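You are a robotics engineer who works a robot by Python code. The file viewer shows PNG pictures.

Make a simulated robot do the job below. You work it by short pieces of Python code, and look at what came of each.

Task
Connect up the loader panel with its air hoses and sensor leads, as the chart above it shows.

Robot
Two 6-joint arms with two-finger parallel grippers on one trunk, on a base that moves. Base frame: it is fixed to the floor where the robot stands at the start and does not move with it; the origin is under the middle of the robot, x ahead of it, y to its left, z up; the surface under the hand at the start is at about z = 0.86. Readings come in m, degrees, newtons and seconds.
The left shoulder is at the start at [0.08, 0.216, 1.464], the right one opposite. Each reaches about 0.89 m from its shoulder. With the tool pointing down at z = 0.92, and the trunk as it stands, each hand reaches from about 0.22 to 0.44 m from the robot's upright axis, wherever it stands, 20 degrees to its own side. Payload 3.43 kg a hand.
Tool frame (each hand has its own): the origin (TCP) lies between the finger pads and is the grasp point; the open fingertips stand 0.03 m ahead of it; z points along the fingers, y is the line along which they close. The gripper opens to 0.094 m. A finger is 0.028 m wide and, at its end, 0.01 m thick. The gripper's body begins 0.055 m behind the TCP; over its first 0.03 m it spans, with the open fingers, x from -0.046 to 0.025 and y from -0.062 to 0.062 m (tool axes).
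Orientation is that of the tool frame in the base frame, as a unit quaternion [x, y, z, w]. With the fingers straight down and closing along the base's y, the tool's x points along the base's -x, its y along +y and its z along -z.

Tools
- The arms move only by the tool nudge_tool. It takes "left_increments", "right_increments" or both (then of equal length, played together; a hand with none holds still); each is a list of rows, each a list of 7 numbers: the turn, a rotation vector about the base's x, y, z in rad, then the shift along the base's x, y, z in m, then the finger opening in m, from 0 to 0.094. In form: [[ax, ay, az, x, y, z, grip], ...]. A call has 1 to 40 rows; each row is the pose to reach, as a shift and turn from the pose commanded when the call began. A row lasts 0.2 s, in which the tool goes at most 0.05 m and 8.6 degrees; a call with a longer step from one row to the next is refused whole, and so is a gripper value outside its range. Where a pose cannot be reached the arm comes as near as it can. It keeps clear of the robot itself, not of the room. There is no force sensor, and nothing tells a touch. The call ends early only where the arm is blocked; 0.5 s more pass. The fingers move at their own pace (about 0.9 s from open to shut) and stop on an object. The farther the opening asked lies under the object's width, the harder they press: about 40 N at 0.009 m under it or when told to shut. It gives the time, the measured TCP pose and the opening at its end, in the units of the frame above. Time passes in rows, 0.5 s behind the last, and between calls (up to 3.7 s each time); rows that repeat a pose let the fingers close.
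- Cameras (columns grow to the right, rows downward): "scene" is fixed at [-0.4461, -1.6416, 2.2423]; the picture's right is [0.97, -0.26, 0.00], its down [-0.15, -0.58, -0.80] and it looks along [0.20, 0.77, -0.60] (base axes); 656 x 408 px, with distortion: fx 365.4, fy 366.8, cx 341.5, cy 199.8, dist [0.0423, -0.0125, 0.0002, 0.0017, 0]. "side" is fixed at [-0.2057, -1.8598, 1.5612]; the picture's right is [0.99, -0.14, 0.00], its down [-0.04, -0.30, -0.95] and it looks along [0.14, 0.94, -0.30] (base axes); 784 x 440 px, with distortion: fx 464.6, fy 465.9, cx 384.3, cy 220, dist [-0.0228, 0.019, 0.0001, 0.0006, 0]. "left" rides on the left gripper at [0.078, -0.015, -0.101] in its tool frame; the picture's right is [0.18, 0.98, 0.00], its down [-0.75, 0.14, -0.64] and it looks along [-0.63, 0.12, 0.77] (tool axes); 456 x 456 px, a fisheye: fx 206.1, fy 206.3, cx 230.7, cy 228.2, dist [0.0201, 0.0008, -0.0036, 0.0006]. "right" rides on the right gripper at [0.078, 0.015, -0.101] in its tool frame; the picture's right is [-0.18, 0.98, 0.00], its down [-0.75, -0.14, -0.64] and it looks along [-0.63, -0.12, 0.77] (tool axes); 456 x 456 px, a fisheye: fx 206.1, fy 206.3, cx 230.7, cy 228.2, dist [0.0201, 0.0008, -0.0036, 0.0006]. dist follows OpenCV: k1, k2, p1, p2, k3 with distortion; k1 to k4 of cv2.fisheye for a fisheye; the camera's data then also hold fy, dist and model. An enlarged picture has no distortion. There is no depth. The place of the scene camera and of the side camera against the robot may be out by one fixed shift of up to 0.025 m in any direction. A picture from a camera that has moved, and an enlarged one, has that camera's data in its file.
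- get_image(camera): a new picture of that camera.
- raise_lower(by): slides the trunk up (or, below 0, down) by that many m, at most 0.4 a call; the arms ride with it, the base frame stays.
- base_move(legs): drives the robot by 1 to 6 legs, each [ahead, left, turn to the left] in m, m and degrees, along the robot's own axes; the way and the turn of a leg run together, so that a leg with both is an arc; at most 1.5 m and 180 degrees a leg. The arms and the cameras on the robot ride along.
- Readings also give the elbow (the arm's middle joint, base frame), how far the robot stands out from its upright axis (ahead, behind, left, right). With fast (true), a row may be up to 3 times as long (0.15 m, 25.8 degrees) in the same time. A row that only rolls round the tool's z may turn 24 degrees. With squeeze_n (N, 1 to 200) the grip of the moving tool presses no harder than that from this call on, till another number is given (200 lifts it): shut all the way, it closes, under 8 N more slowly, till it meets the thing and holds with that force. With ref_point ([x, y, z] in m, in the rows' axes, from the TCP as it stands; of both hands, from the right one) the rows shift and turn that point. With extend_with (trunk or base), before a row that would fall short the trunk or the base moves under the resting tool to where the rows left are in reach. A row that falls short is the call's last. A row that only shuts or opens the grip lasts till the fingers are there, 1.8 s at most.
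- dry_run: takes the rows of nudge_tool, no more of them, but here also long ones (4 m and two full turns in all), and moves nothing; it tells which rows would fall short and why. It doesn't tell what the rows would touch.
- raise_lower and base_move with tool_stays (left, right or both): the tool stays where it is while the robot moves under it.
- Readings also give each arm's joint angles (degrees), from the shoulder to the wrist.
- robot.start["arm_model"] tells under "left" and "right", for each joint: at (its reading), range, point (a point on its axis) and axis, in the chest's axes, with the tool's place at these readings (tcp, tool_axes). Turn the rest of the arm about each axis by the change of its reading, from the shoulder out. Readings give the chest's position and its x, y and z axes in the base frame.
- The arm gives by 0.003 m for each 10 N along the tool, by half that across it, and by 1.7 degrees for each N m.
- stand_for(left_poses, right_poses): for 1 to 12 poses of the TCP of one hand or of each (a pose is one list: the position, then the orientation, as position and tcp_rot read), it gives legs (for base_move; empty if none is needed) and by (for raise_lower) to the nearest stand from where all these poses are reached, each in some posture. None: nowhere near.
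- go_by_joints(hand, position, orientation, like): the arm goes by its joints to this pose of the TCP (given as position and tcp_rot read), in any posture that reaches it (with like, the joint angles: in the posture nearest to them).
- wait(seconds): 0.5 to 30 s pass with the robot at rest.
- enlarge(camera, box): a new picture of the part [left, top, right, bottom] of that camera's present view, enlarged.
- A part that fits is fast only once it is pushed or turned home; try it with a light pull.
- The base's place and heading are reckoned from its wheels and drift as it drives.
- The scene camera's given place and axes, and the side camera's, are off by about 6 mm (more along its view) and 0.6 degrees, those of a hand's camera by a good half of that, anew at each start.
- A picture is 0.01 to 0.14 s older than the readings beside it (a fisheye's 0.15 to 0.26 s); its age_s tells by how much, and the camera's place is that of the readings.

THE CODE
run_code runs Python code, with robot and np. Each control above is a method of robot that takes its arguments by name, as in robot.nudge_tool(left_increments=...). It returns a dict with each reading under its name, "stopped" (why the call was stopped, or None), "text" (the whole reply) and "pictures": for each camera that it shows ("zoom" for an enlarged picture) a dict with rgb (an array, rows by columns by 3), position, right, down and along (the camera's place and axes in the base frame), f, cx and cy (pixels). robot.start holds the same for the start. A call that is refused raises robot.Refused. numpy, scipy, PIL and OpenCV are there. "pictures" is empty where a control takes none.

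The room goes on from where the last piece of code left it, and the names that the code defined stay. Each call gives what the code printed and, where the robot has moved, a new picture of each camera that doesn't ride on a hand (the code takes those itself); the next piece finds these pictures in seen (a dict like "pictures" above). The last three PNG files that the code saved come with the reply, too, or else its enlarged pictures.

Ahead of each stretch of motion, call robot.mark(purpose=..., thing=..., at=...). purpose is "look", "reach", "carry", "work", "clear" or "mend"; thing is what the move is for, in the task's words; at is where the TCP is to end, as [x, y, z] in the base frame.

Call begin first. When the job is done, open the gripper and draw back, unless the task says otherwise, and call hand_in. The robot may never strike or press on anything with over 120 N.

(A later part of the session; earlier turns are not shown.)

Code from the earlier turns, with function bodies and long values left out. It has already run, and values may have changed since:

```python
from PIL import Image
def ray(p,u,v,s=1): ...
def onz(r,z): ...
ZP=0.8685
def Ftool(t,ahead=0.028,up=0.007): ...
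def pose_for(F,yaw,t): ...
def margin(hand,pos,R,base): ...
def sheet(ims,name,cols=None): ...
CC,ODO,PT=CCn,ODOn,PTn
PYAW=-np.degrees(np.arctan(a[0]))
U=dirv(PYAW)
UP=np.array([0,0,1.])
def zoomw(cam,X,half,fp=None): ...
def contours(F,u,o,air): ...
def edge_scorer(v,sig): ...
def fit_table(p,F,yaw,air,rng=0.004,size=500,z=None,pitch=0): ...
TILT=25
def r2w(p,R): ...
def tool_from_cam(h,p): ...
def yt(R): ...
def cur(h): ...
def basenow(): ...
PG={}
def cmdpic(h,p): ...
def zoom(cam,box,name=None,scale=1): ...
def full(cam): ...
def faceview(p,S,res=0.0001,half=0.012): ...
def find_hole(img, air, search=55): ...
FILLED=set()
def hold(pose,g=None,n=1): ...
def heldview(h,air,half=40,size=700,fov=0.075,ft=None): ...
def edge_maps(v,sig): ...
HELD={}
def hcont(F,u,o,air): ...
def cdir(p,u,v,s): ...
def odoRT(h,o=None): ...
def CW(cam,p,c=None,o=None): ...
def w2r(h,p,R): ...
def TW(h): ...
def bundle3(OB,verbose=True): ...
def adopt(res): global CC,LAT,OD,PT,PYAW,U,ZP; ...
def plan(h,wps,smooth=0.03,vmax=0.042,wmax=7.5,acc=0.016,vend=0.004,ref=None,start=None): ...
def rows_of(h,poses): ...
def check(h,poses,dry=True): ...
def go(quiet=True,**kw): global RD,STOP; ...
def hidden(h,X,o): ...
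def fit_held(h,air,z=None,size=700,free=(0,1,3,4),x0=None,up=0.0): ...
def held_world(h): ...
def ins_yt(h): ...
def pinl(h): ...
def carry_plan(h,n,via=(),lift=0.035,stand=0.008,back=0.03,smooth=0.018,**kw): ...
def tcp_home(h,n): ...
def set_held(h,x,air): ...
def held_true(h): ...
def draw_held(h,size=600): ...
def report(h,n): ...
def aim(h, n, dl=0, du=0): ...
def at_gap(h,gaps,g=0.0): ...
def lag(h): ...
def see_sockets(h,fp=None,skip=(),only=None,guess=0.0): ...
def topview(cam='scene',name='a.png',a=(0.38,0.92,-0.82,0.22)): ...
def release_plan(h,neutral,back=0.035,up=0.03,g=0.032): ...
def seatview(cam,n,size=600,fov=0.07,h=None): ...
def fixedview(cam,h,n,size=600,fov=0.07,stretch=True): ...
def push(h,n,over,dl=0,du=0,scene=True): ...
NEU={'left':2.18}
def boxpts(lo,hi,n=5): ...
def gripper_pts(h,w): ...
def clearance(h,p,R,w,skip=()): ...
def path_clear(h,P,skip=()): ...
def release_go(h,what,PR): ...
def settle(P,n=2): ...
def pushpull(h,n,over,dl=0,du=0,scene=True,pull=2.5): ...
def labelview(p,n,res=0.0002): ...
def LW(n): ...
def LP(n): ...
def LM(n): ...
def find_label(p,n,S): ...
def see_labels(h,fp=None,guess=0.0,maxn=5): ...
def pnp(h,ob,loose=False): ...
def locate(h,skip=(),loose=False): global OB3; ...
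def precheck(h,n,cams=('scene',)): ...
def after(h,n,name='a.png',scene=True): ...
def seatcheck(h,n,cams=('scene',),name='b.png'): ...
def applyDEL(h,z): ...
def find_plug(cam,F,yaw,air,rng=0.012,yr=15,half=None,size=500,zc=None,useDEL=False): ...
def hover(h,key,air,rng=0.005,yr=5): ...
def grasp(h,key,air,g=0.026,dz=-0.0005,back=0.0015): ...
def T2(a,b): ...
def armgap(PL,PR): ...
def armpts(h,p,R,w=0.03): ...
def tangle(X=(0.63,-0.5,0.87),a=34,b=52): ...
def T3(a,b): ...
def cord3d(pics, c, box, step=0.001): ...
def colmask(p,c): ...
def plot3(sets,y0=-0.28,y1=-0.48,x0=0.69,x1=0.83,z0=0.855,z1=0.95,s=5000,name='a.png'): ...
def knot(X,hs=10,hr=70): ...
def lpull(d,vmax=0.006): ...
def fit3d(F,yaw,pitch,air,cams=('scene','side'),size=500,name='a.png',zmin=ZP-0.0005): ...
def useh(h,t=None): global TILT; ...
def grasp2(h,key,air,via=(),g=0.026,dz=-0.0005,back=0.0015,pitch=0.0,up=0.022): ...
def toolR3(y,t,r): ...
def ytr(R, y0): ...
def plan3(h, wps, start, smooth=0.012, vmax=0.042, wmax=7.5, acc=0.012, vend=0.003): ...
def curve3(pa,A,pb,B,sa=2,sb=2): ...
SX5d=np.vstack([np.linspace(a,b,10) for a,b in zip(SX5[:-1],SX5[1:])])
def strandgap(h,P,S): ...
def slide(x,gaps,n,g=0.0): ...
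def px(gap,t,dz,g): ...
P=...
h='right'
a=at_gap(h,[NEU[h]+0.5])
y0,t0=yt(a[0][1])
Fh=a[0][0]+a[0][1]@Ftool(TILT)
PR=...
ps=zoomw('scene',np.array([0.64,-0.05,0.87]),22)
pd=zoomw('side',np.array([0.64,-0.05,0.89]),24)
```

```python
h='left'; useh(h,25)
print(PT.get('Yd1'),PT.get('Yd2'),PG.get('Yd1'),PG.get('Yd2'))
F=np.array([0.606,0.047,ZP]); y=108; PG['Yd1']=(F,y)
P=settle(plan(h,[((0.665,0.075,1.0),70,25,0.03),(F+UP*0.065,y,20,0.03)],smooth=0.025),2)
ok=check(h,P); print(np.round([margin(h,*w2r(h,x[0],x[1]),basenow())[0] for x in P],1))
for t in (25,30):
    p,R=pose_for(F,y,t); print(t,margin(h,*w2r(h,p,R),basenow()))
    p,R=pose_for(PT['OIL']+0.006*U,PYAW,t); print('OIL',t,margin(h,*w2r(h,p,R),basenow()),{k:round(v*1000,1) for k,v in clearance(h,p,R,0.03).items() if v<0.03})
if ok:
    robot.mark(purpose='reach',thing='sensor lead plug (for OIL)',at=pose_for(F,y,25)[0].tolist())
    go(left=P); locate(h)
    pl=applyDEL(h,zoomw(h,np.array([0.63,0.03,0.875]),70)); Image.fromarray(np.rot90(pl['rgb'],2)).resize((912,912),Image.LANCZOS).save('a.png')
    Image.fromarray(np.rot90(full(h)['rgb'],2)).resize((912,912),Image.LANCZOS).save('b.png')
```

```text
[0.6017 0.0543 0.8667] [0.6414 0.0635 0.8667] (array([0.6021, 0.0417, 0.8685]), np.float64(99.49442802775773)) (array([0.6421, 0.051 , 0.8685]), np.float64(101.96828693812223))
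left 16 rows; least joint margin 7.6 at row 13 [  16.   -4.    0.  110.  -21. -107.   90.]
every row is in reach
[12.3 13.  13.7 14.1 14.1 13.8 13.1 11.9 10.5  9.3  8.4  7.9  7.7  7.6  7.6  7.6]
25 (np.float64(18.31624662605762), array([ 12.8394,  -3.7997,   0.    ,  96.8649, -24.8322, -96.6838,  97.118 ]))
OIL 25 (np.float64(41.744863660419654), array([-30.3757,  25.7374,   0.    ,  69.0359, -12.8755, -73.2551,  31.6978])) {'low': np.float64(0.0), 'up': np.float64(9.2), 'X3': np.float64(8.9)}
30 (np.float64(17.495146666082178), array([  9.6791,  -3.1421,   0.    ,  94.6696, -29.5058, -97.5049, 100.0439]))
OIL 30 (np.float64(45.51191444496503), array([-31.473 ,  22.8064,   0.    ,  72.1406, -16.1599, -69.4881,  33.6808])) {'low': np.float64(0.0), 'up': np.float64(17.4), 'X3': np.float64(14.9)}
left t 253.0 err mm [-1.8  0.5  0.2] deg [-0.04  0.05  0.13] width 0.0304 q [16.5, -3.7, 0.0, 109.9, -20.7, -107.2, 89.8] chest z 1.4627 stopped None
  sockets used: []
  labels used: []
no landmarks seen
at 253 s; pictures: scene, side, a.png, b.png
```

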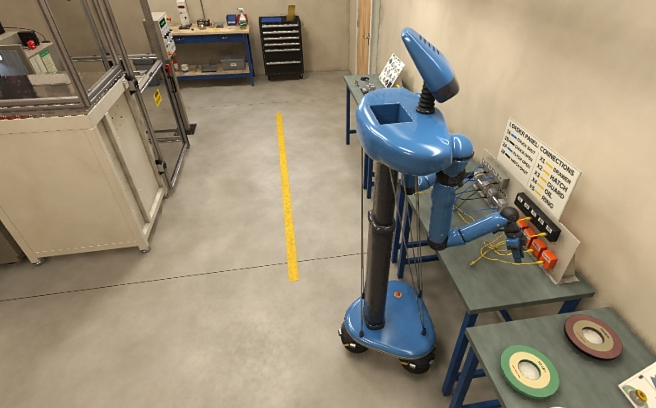

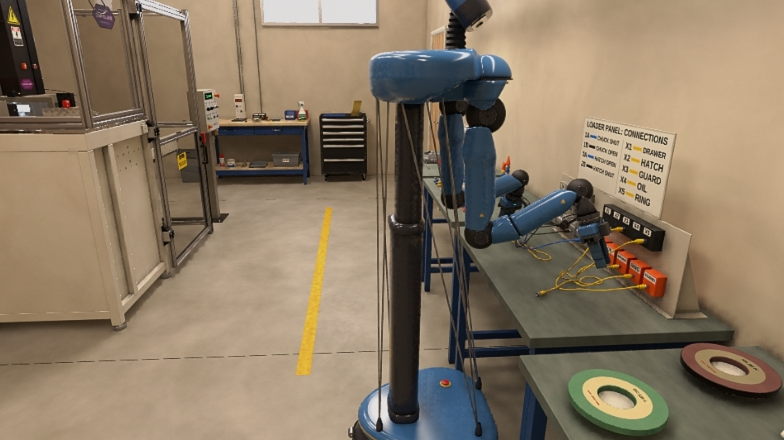

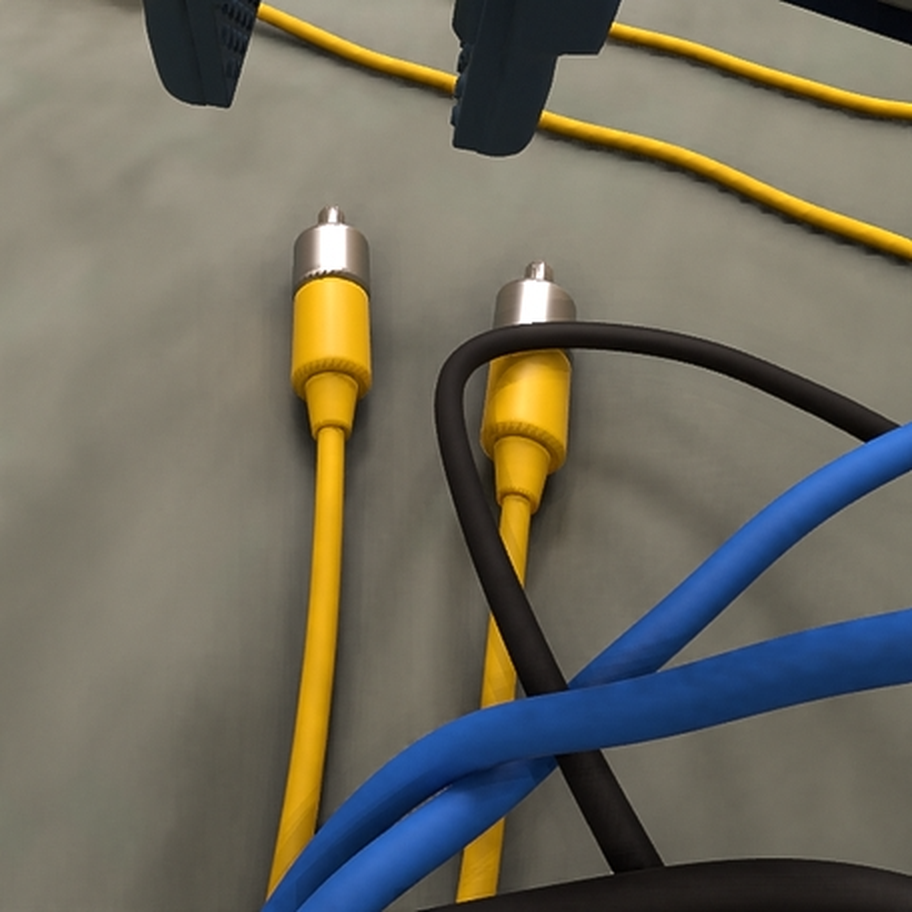

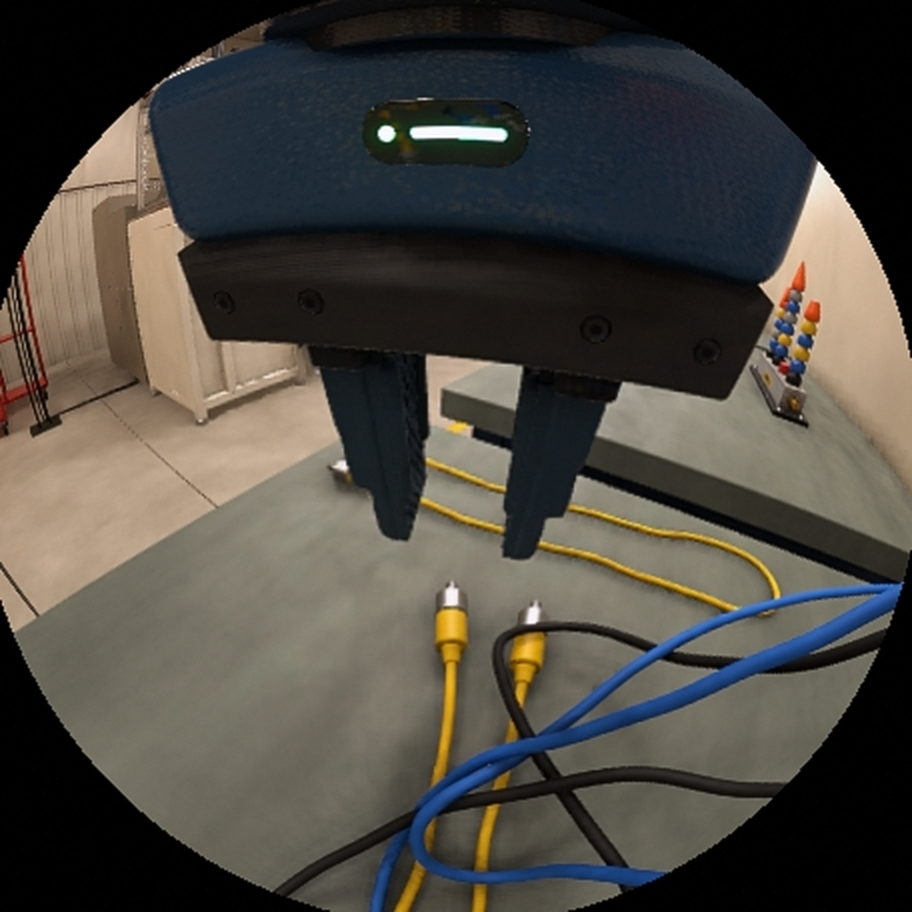

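```python
PG['Yd1']=(np.array([0.6025,0.046,ZP]),100.0)
hover('left','Yd1',False,rng=0.006,yr=5)
F2,y2,im=find_plug('left',(0.642,0.055),102,False,rng=0.005,yr=5); PG['Yd2']=(F2,y2)
```

```text
sockets used: []
  labels used: []
no landmarks seen
left plug [0.6033 0.0478 0.8666] 117.9
moved by [0.8 1.8 0. ] 17.9
left plug [0.6433 0.0542 0.8666] 103.7
at 253 s; pictures: a.png
```

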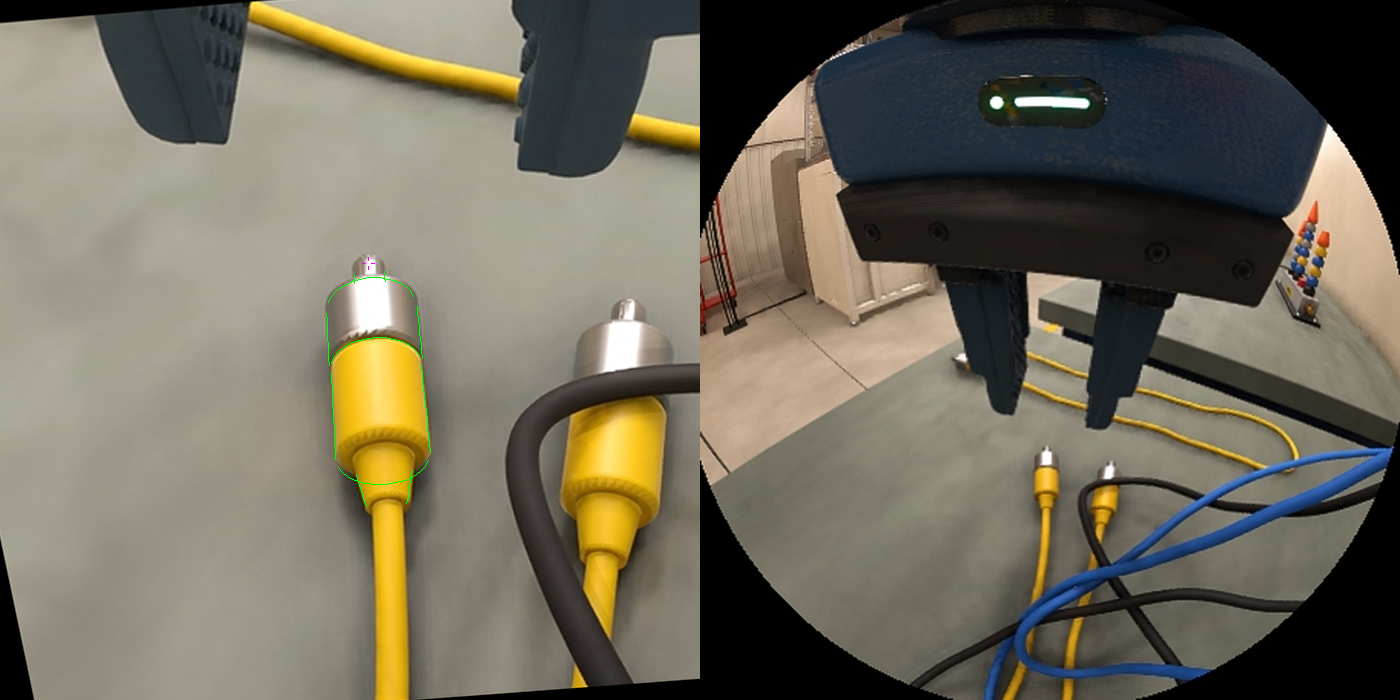

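```python
F,y,im=find_plug('left',PG['Yd1'][0],114,False,rng=0.002,yr=5,size=700); im.save('b.png'); PG['Yd1']=(F,y)
grasp2('left','Yd1',False,g=0.024,dz=-0.0005,back=0.001,up=0.025)
```

```text
left plug [0.6031 0.0478 0.8666] 118.3
left 10 rows; least joint margin 7.9 at row 0 [  16.   -3.    0.  109.  -21. -107.   91.]
every row is in reach
left t 255.5 err mm [1.9 1.8 3.1] deg [ 0.57 -1.07  0.21] width 0.0124 q [13.8, -1.2, 0.0, 94.3, -24.4, -99.9, 106.4] chest z 1.4644 stopped None
  sockets used: []
  labels used: []
no landmarks seen
up by landmarks 0.5
held left along,left,up mm, yaw,pitch deg [-3.46 -0.66  0.1  -0.99  1.27] score 2.606
held left along,left,up mm, yaw,pitch deg [-3.57 -0.6   0.1   0.    0.6 ] score 2.475
at 256 s; pictures: scene, side, b.png, a.png
```

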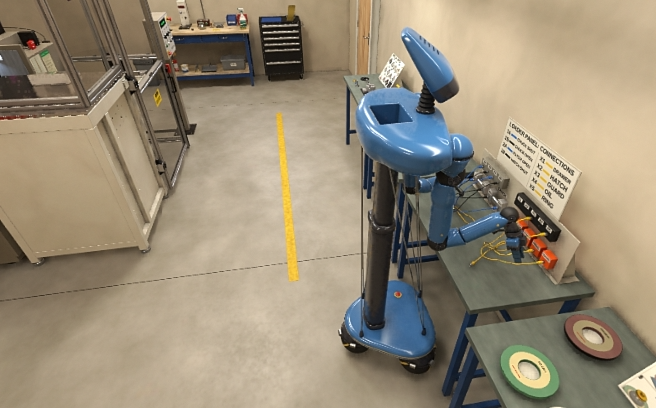

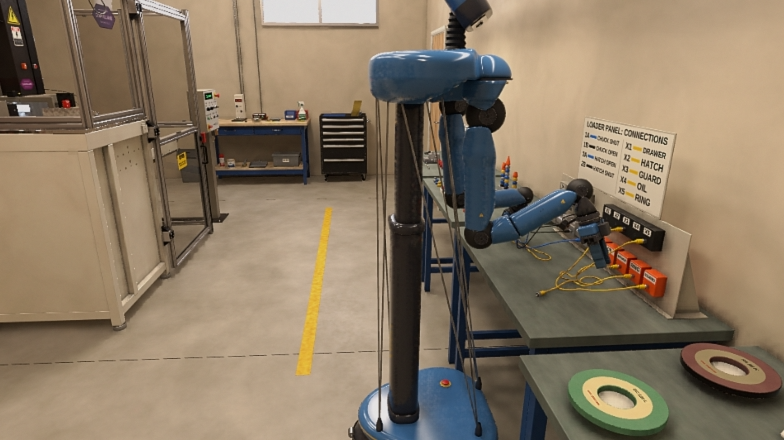

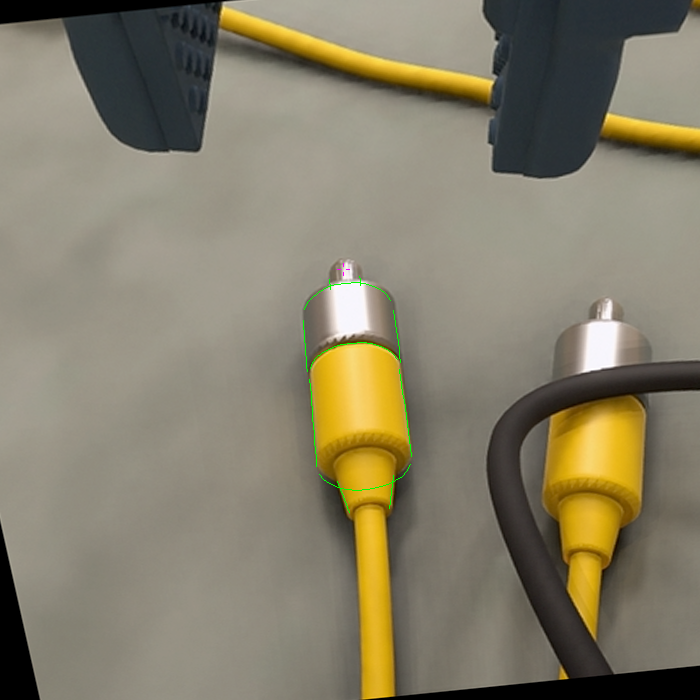

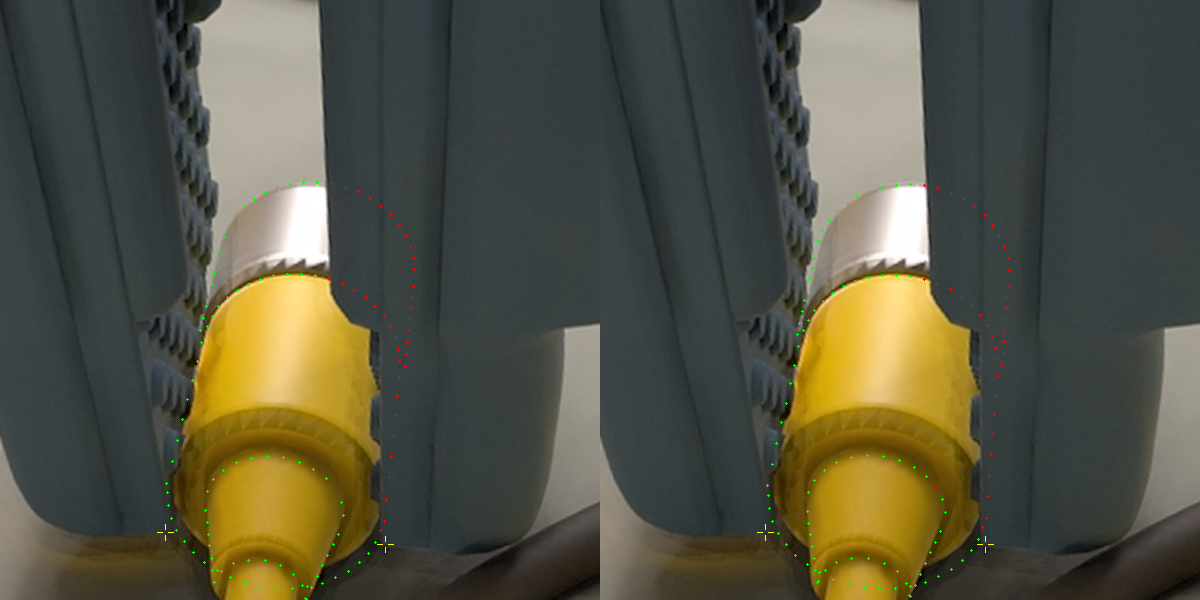

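```python
h='left'; useh(h,25)
fit_held(h,False,x0=[0.5,-0.3,-2.3,0,0.6],free=(0,1),size=600); x=HELD[h][3]; set_held(h,[x[0],-0.2,-2.3,0,0.6],False)
P=settle(carry_plan(h,'OIL',via=[((0.57,0.05,0.895),116,25),((0.50,-0.02,0.905),105,25),((0.505,-0.15,0.94),80,27),((0.58,-0.22,1.05),50,32),((0.69,-0.29,1.07),20,32),((0.75,-0.385,0.97),0,26)],lift=0.02,back=0.025,smooth=0.018,acc=0.011,vend=0.002),2)
ok=check(h,P); path_clear(h,P); armgap(P,[TW('right')]); print(np.round([margin(h,*w2r(h,x[0],x[1]),basenow())[0] for x in P],1))
if ok:
    robot.mark(purpose='carry',thing='sensor lead plug to OIL',at=tcp_home(h,'OIL'))
    go(left=P)
    precheck(h,'OIL',('scene','side'))
    Image.fromarray(zoomw('side',np.array((0.66,-0.25,0.90)),46)['rgb']).resize((1568,886),Image.LANCZOS).save('b.png')
```

```text
held left along,left,up mm, yaw,pitch deg [ 0.73 -0.31 -2.3   0.    0.6 ] score 2.682
left 28 rows; least joint margin -8.4 at row 12 [ -46.   -7.    0.  131.  -38. -123.   79.]
left hand would fall short: row 9, 10, 11, 12, 13, 14, 15 (row 9: joint 5 at its end (1 is at the shoulder); short by 0.014 m and 2.0 degrees; another posture of the arm reaches the last pose; with extend_with the robot looks for a place from which the rows are in reach)
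clear mm: {'low': (np.float64(20.3), 25), 'up': (np.float64(28.5), 25), 'X3': (np.float64(20.6), 25)}
least gap between arms mm 129 at row 19
[13.9 11.9 11.1 10.7 10.2  8.1  4.7  1.1 -2.2 -5.  -7.  -8.3 -8.4 -5.4 -1.7  2.   5.7 11.2 16.7 22.1 27.1 31.4 34.8 37.1 38.3 38.9 38.9 38.9]
at 256 s; pictures: scene, side, 1528_zoom.png
```

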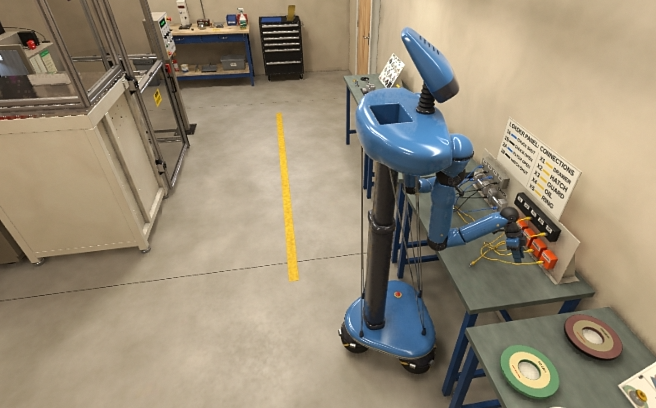

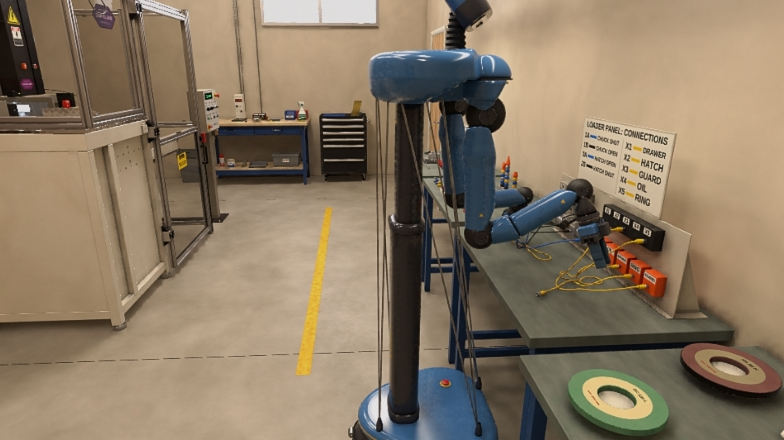

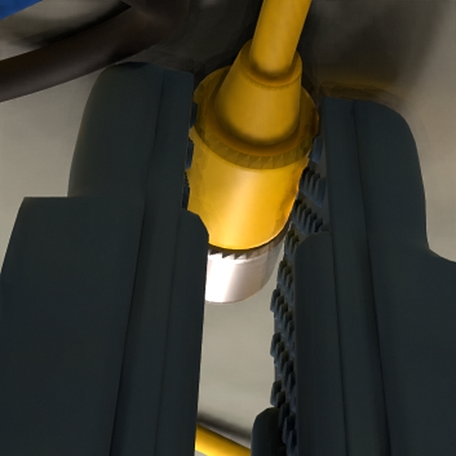

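```python
P=settle(carry_plan(h,'OIL',via=[((0.57,0.05,0.895),112,25),((0.51,-0.02,0.90),90,25),((0.52,-0.15,0.925),55,27),((0.595,-0.22,1.03),25,33),((0.69,-0.29,1.06),8,33),((0.75,-0.385,0.97),-2,26)],lift=0.02,back=0.025,smooth=0.018,acc=0.011,vend=0.002),2)
ok=check(h,P); path_clear(h,P); armgap(P,[TW('right')]); print(np.round([margin(h,*w2r(h,x[0],x[1]),basenow())[0] for x in P],1))
if ok:
    robot.mark(purpose='carry',thing='sensor lead plug to OIL',at=tcp_home(h,'OIL'))
    go(left=P)
    precheck(h,'OIL',('scene','side'))
    Image.fromarray(zoomw('side',np.array((0.66,-0.25,0.90)),46)['rgb']).resize((1568,886),Image.LANCZOS).save('b.png')
```

```text
left 28 rows; least joint margin 9.8 at row 13 [ -44.  -19.    0.  134.  -32. -105.   67.]
every row is in reach
clear mm: {'low': (np.float64(20.3), 25), 'up': (np.float64(28.5), 25), 'X3': (np.float64(20.6), 25)}
least gap between arms mm 135 at row 20
[13.9 12.3 12.9 14.3 16.  17.1 16.4 15.2 14.1 13.  11.8 10.5  9.9  9.8 10.6 11.9 13.2 15.8 19.4 23.2 27.2 31.2 34.7 37.  38.3 38.9 38.9 38.9]
left t 261.2 err mm [-1.4 -0.4 -0.6] deg [ 0.12 -0.34  0.01] width 0.0124 q [-31.6, 21.9, 0.0, 75.3, -13.0, -76.1, 32.3] chest z 1.4637 stopped None
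reading minus command along,left,up [-1.3 -0.5 -0.6]
  sockets used: ['X4', 'HATCH']
  labels used: ['DRAWER', 'HATCH', 'RING', 'CS']
pnp deg [ 0.   -0.02 -0.17] mm along,left,up [-0.37 -0.53 -0.59] res [0.9 0.6 0.7 0.6 1.1 0.4]
tip vs OIL along,left,up mm [-8.36 -0.64 -0.58] axis yaw,pitch [-0.17  0.02]
at 261 s; pictures: scene, side, a.png, b.png
```

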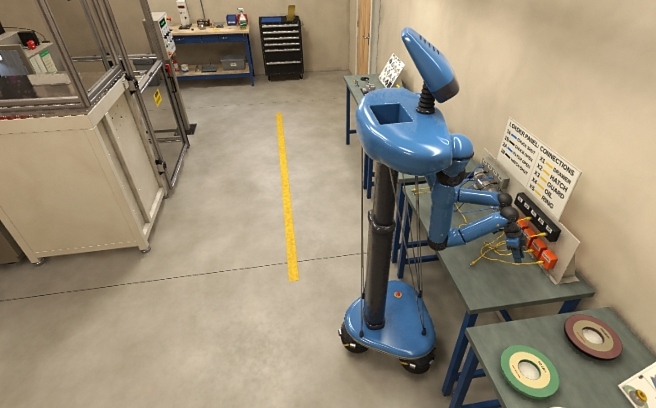

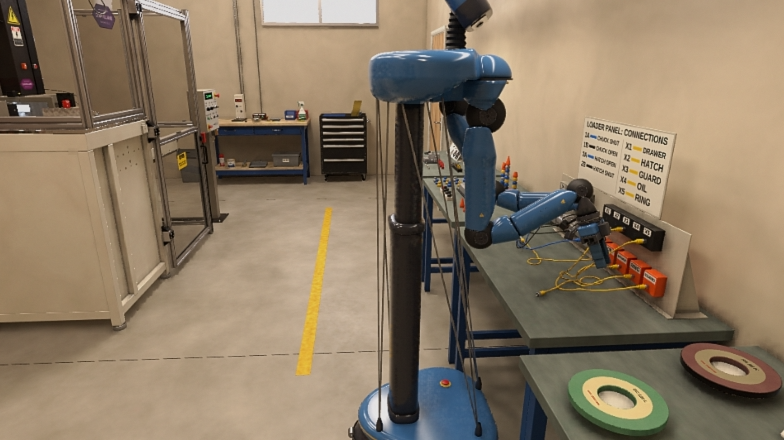

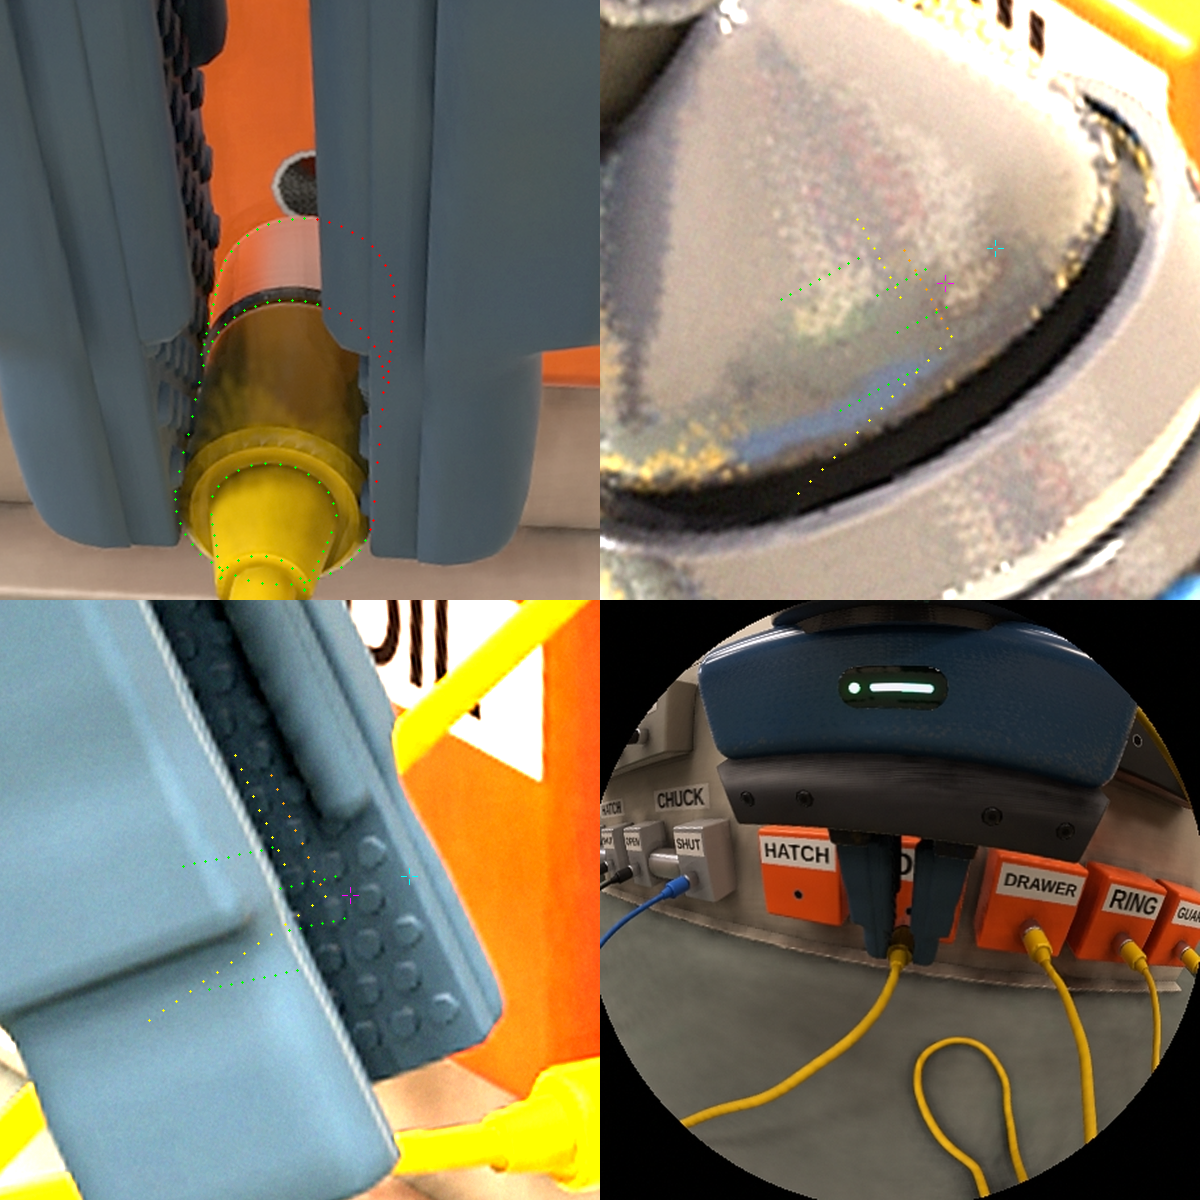

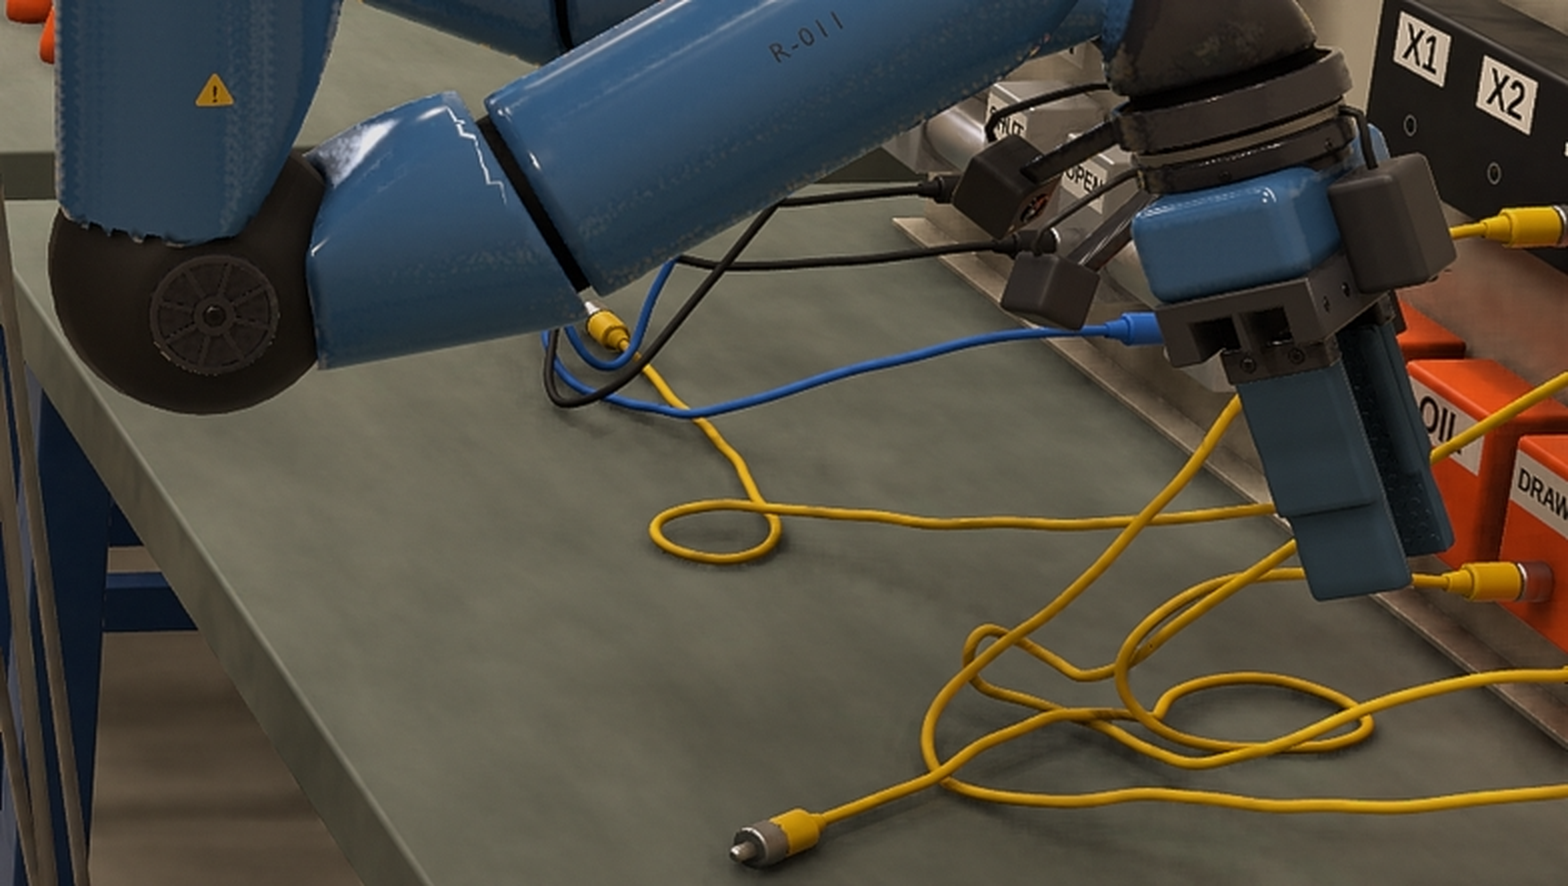

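```python
for up in (-1.5,-2.3,-3.0,-3.8):
    im=fit_held('left',False,x0=[0.7+(-2.3-up)*2,-0.2,up,0,0.6],free=(0,1),size=600)
im=fit_held('left',False,x0=[0.7,-0.2,-2.3,0,0.6],free=(0,1,2,4),size=600); im.save('a.png')
```

```text
held left along,left,up mm, yaw,pitch deg [-0.79 -0.16 -1.5   0.    0.6 ] score 2.363
held left along,left,up mm, yaw,pitch deg [ 0.42  0.01 -2.3   0.    0.6 ] score 2.347
held left along,left,up mm, yaw,pitch deg [ 1.51  0.11 -3.    0.    0.6 ] score 2.329
held left along,left,up mm, yaw,pitch deg [ 2.93  0.23 -3.8   0.    0.6 ] score 2.281
held left along,left,up mm, yaw,pitch deg [-0.15 -0.4  -0.89  0.    7.2 ] score 2.632
at 261 s; pictures: a.png
```

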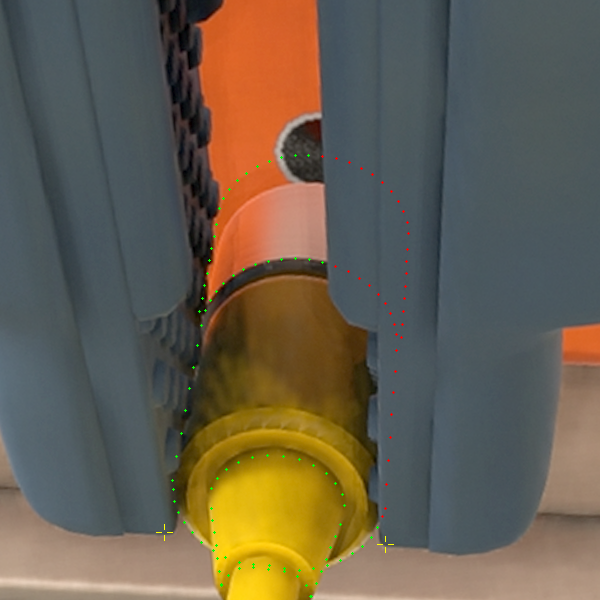

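```python
useh('right',25)
P=settle(plan('right',[((0.585,-0.52,1.0),25,27,0.03)]),2); assert check('right',P); armgap([TW('left')],P)
robot.mark(purpose='reach',thing='cord of the OIL lead, to draw its other plug out from under the hoses',at=[0.655,-0.20,0.892])
go(right=P)
useh('left',25); set_held('left',[0.5,-0.15,-2.3,0,0.6],False); precheck('left','OIL',('scene','side'))
```

```text
right 15 rows; least joint margin 9.4 at row 8 [  6. -23.   0. 138.  -8. -90.  17.]
every row is in reach
least gap between arms mm 101 at row 12
right t 264.3 err mm [0.4 0.  1.2] deg [0.18 0.14 0.05] width 0.0305 q [4.1, -23.7, 0.0, 137.1, 14.5, -90.4, -30.2] chest z 1.4637 stopped None
reading minus command along,left,up [-1.5 -0.5 -0.8]
  sockets used: ['X4', 'HATCH']
  labels used: ['DRAWER', 'HATCH', 'RING', 'CS']
pnp deg [-0.   -0.12 -0.18] mm along,left,up [-1.01 -0.23 -0.88] res [0.8 0.8 1.9 0.7 0.8 0.8]
tip vs OIL along,left,up mm [-9.19 -0.29 -0.8 ] axis yaw,pitch [-0.18  0.12]
at 264 s; pictures: scene, side, a.png
```

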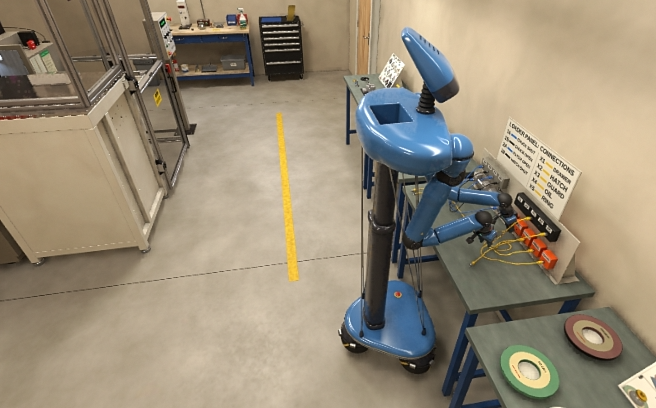

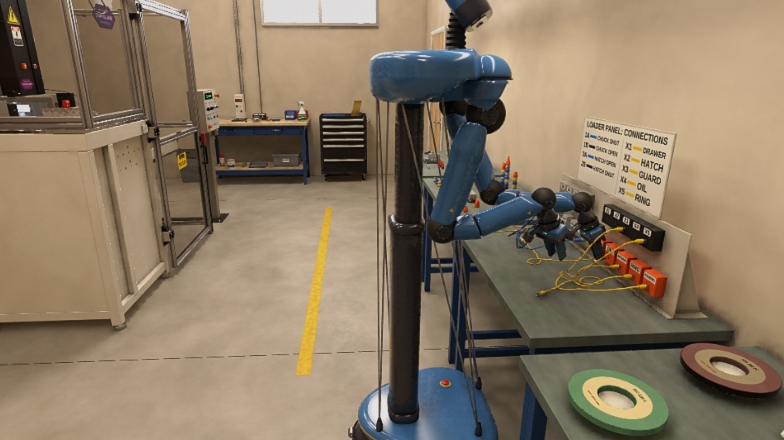

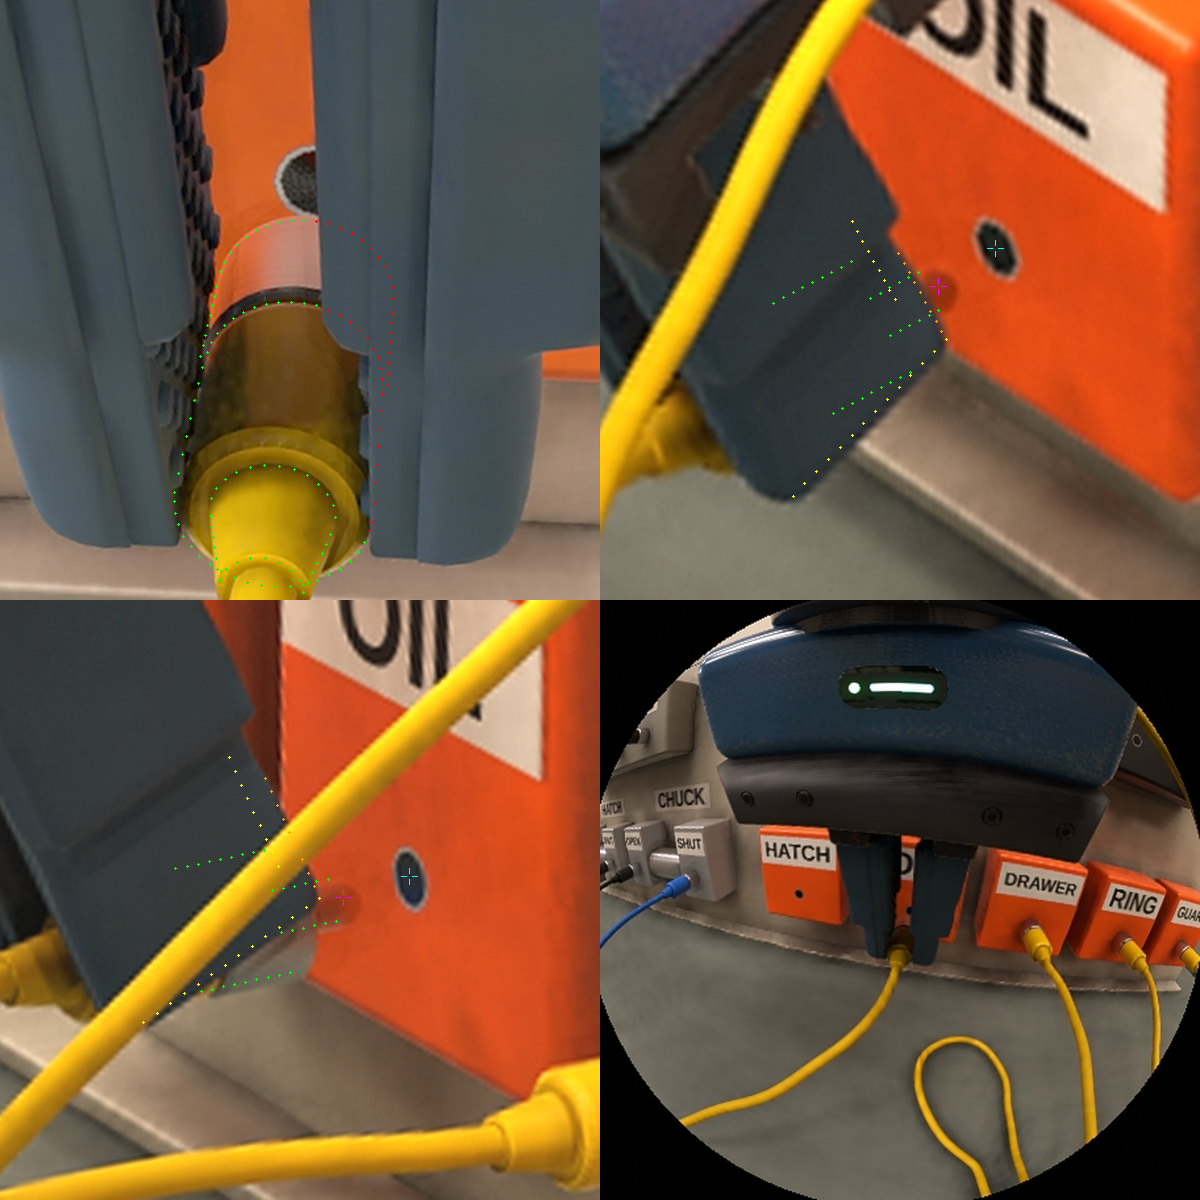

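```python
set_held('left',[1.3,-0.15,-3.1,0,0.6],False); report('left','OIL')
robot.mark(purpose='work',thing='sensor lead plug into OIL',at=tcp_home('left','OIL'))
ob=pushpull('left','OIL',6.5,du=0.1,scene=('scene','side'),pull=2.2)
```

```text
tip vs OIL along,left,up mm [-8.39 -0.29 -1.61] axis yaw,pitch [-0.18  0.12]
left t 267.2 err mm [ 1.4  0.  -0.4] deg [-0.01  0.02 -0.08] width 0.0124 q [-30.6, 24.5, 0.0, 71.7, -12.6, -75.3, 31.7] chest z 1.4634 stopped None
reading minus command along,left,up [ 1.4  0.2 -0.4]
  sockets used: ['HATCH']
  labels used: ['DRAWER', 'HATCH', 'RING', 'CS']
pnp deg [ 0.05 -0.    0.  ] mm along,left,up [ 2.13 -0.12 -0.86] res [0.1 0.3 0.1 0.2 0. ]
tip vs OIL along,left,up mm [8.93 0.3  0.  ] axis yaw,pitch [ 0.18 -0.12]
gap of ferrule mm 0.07
at 267 s; pictures: scene, side, a.png
```

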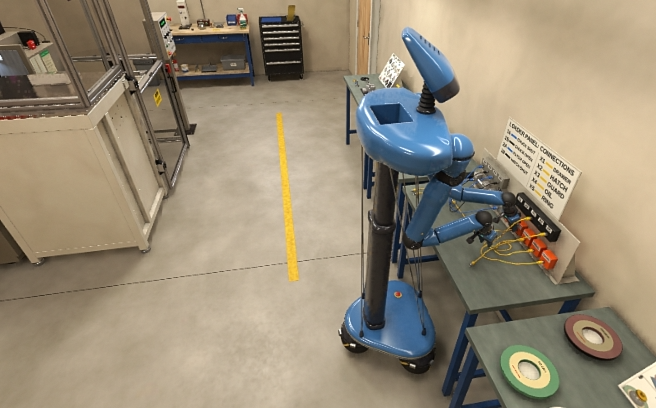

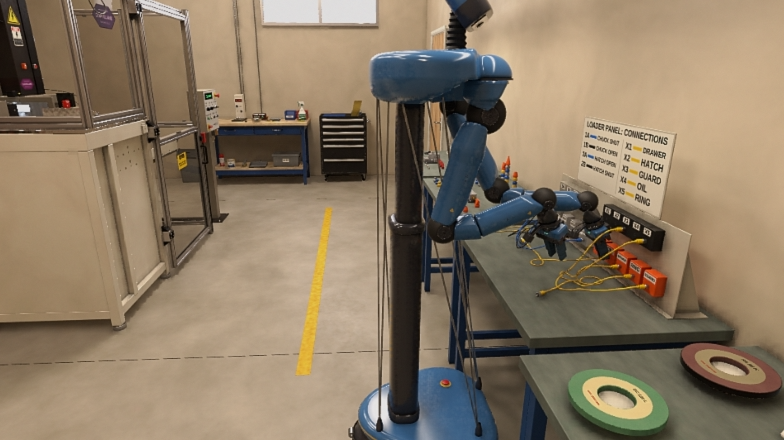

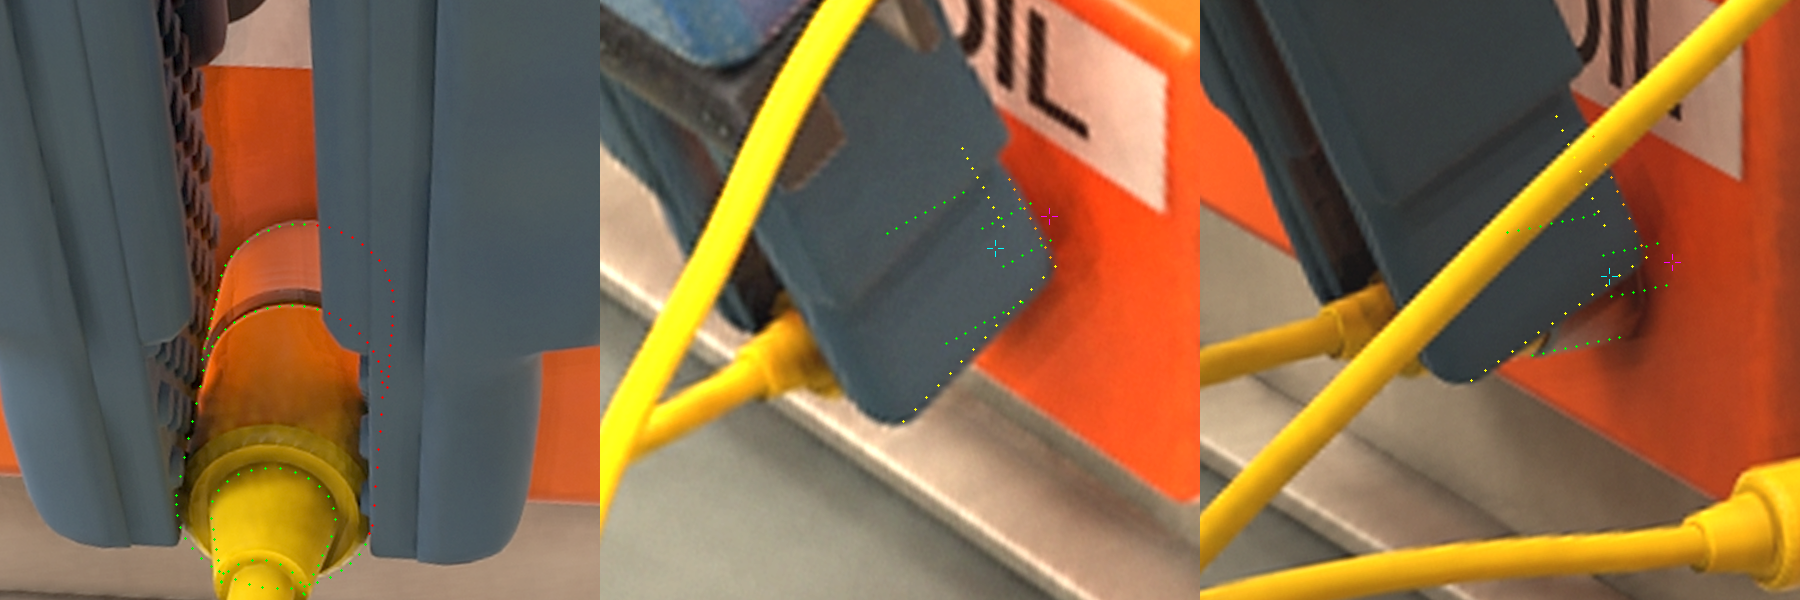

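```python
FILLED.add('OIL')
pd=zoomw('side',np.array((0.66,-0.25,0.90)),46); X=onz(ray(pd,765/2,845/2),ZP); print(X)
G,y,pt=fit3d(X,-150,0,False); PG['Yc1']=(G,y)
b=basenow()
for hh in ('right','left'):
    for dzc in (0,0.04):
        for t in (25,):
            for dz in (0,0.03):
                p,R=pose_for(G+UP*dz,y,t); m=margin(hh,*w2r(hh,p,R),(b[0],b[1],b[2],b[3]+dzc)); print(hh,dzc,t,dz,round(m[0],1),None if m[1] is None else np.round(m[1]))
for k in ('Ya1','Ya2'):
    F,y,im=find_plug('side',PT[k][:2]+np.array([0.009,0]),182,False,rng=0.008,yr=5); PG[k]=(F,y)
    for dzc in (0,0.04):
        for t in (20,25):
            for dz in (0,0.03):
                p,R=pose_for(F+UP*dz,y,t); m=margin('left',*w2r('left',p,R),(b[0],b[1],b[2],b[3]+dzc)); print(k,dzc,t,dz,round(m[0],1),np.round(m[1]))
```

```text
[ 0.517  -0.5351  0.8666]
plug [ 0.5096 -0.5377  0.8667] yaw -153.8 pitch -0.5 tail z 0.8669
right 0 25 0 -1.8 [ -14.   -4.    0.   97.    8. -117. -162.]
right 0 25 0.03 -7.2 [ -14.   -4.    0.  102.    8. -122. -161.]
right 0.04 25 0 5.4 [ -14.   -3.    0.   89.    7. -110. -163.]
right 0.04 25 0.03 -0.1 [ -14.   -4.    0.   95.    7. -115. -162.]
left 0 25 0 23.4 [ -47.   21.    0.   65.   24.  -92. -103.]
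left 0 25 0.03 18.1 [ -47.   20.    0.   72.   25.  -97. -100.]
left 0.04 25 0 31.2 [ -47.   23.    0.   55.   25.  -84. -106.]
left 0.04 25 0.03 25.2 [ -47.   21.    0.   63.   24.  -90. -104.]
side plug [0.4911 0.1018 0.8666] 169.7
Ya1 0 20 0 7.5 [  41.   -3.    0.   98.  -15. -108.  130.]
Ya1 0 20 0.03 2.3 [  41.   -3.    0.  103.  -16. -113.  129.]
Ya1 0 25 0 4.8 [  38.   -1.    0.   94.  -18. -110.  132.]
Ya1 0 25 0.03 -0.3 [  38.   -1.    0.   99.  -19. -115.  130.]
Ya1 0.04 20 0 14.5 [  41.   -3.    0.   90.  -15. -101.  132.]
Ya1 0.04 20 0.03 9.2 [  41.   -3.    0.   96.  -15. -106.  131.]
Ya1 0.04 25 0 11.8 [  38.   -0.    0.   86.  -18. -103.  134.]
Ya1 0.04 25 0.03 6.5 [  38.   -1.    0.   92.  -18. -108.  132.]
side plug [0.4887 0.1415 0.8666] 182.5
Ya2 0 20 0 6.8 [  48.    3.    0.   91.  -14. -108.  136.]
Ya2 0 20 0.03 1.6 [  48.    3.    0.   96.  -14. -113.  134.]
Ya2 0 25 0 4.3 [  46.    5.    0.   87.  -17. -111.  137.]
Ya2 0 25 0.03 -0.9 [  46.    5.    0.   92.  -17. -116.  135.]
Ya2 0.04 20 0 14.0 [  48.    4.    0.   83.  -13. -101.  138.]
Ya2 0.04 20 0.03 8.6 [  48.    3.    0.   89.  -14. -106.  136.]
Ya2 0.04 25 0 11.5 [  46.    6.    0.   78.  -16. -103.  139.]
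Ya2 0.04 25 0.03 6.1 [  46.    5.    0.   85.  -17. -109.  138.]
at 267 s; pictures: a.png
```

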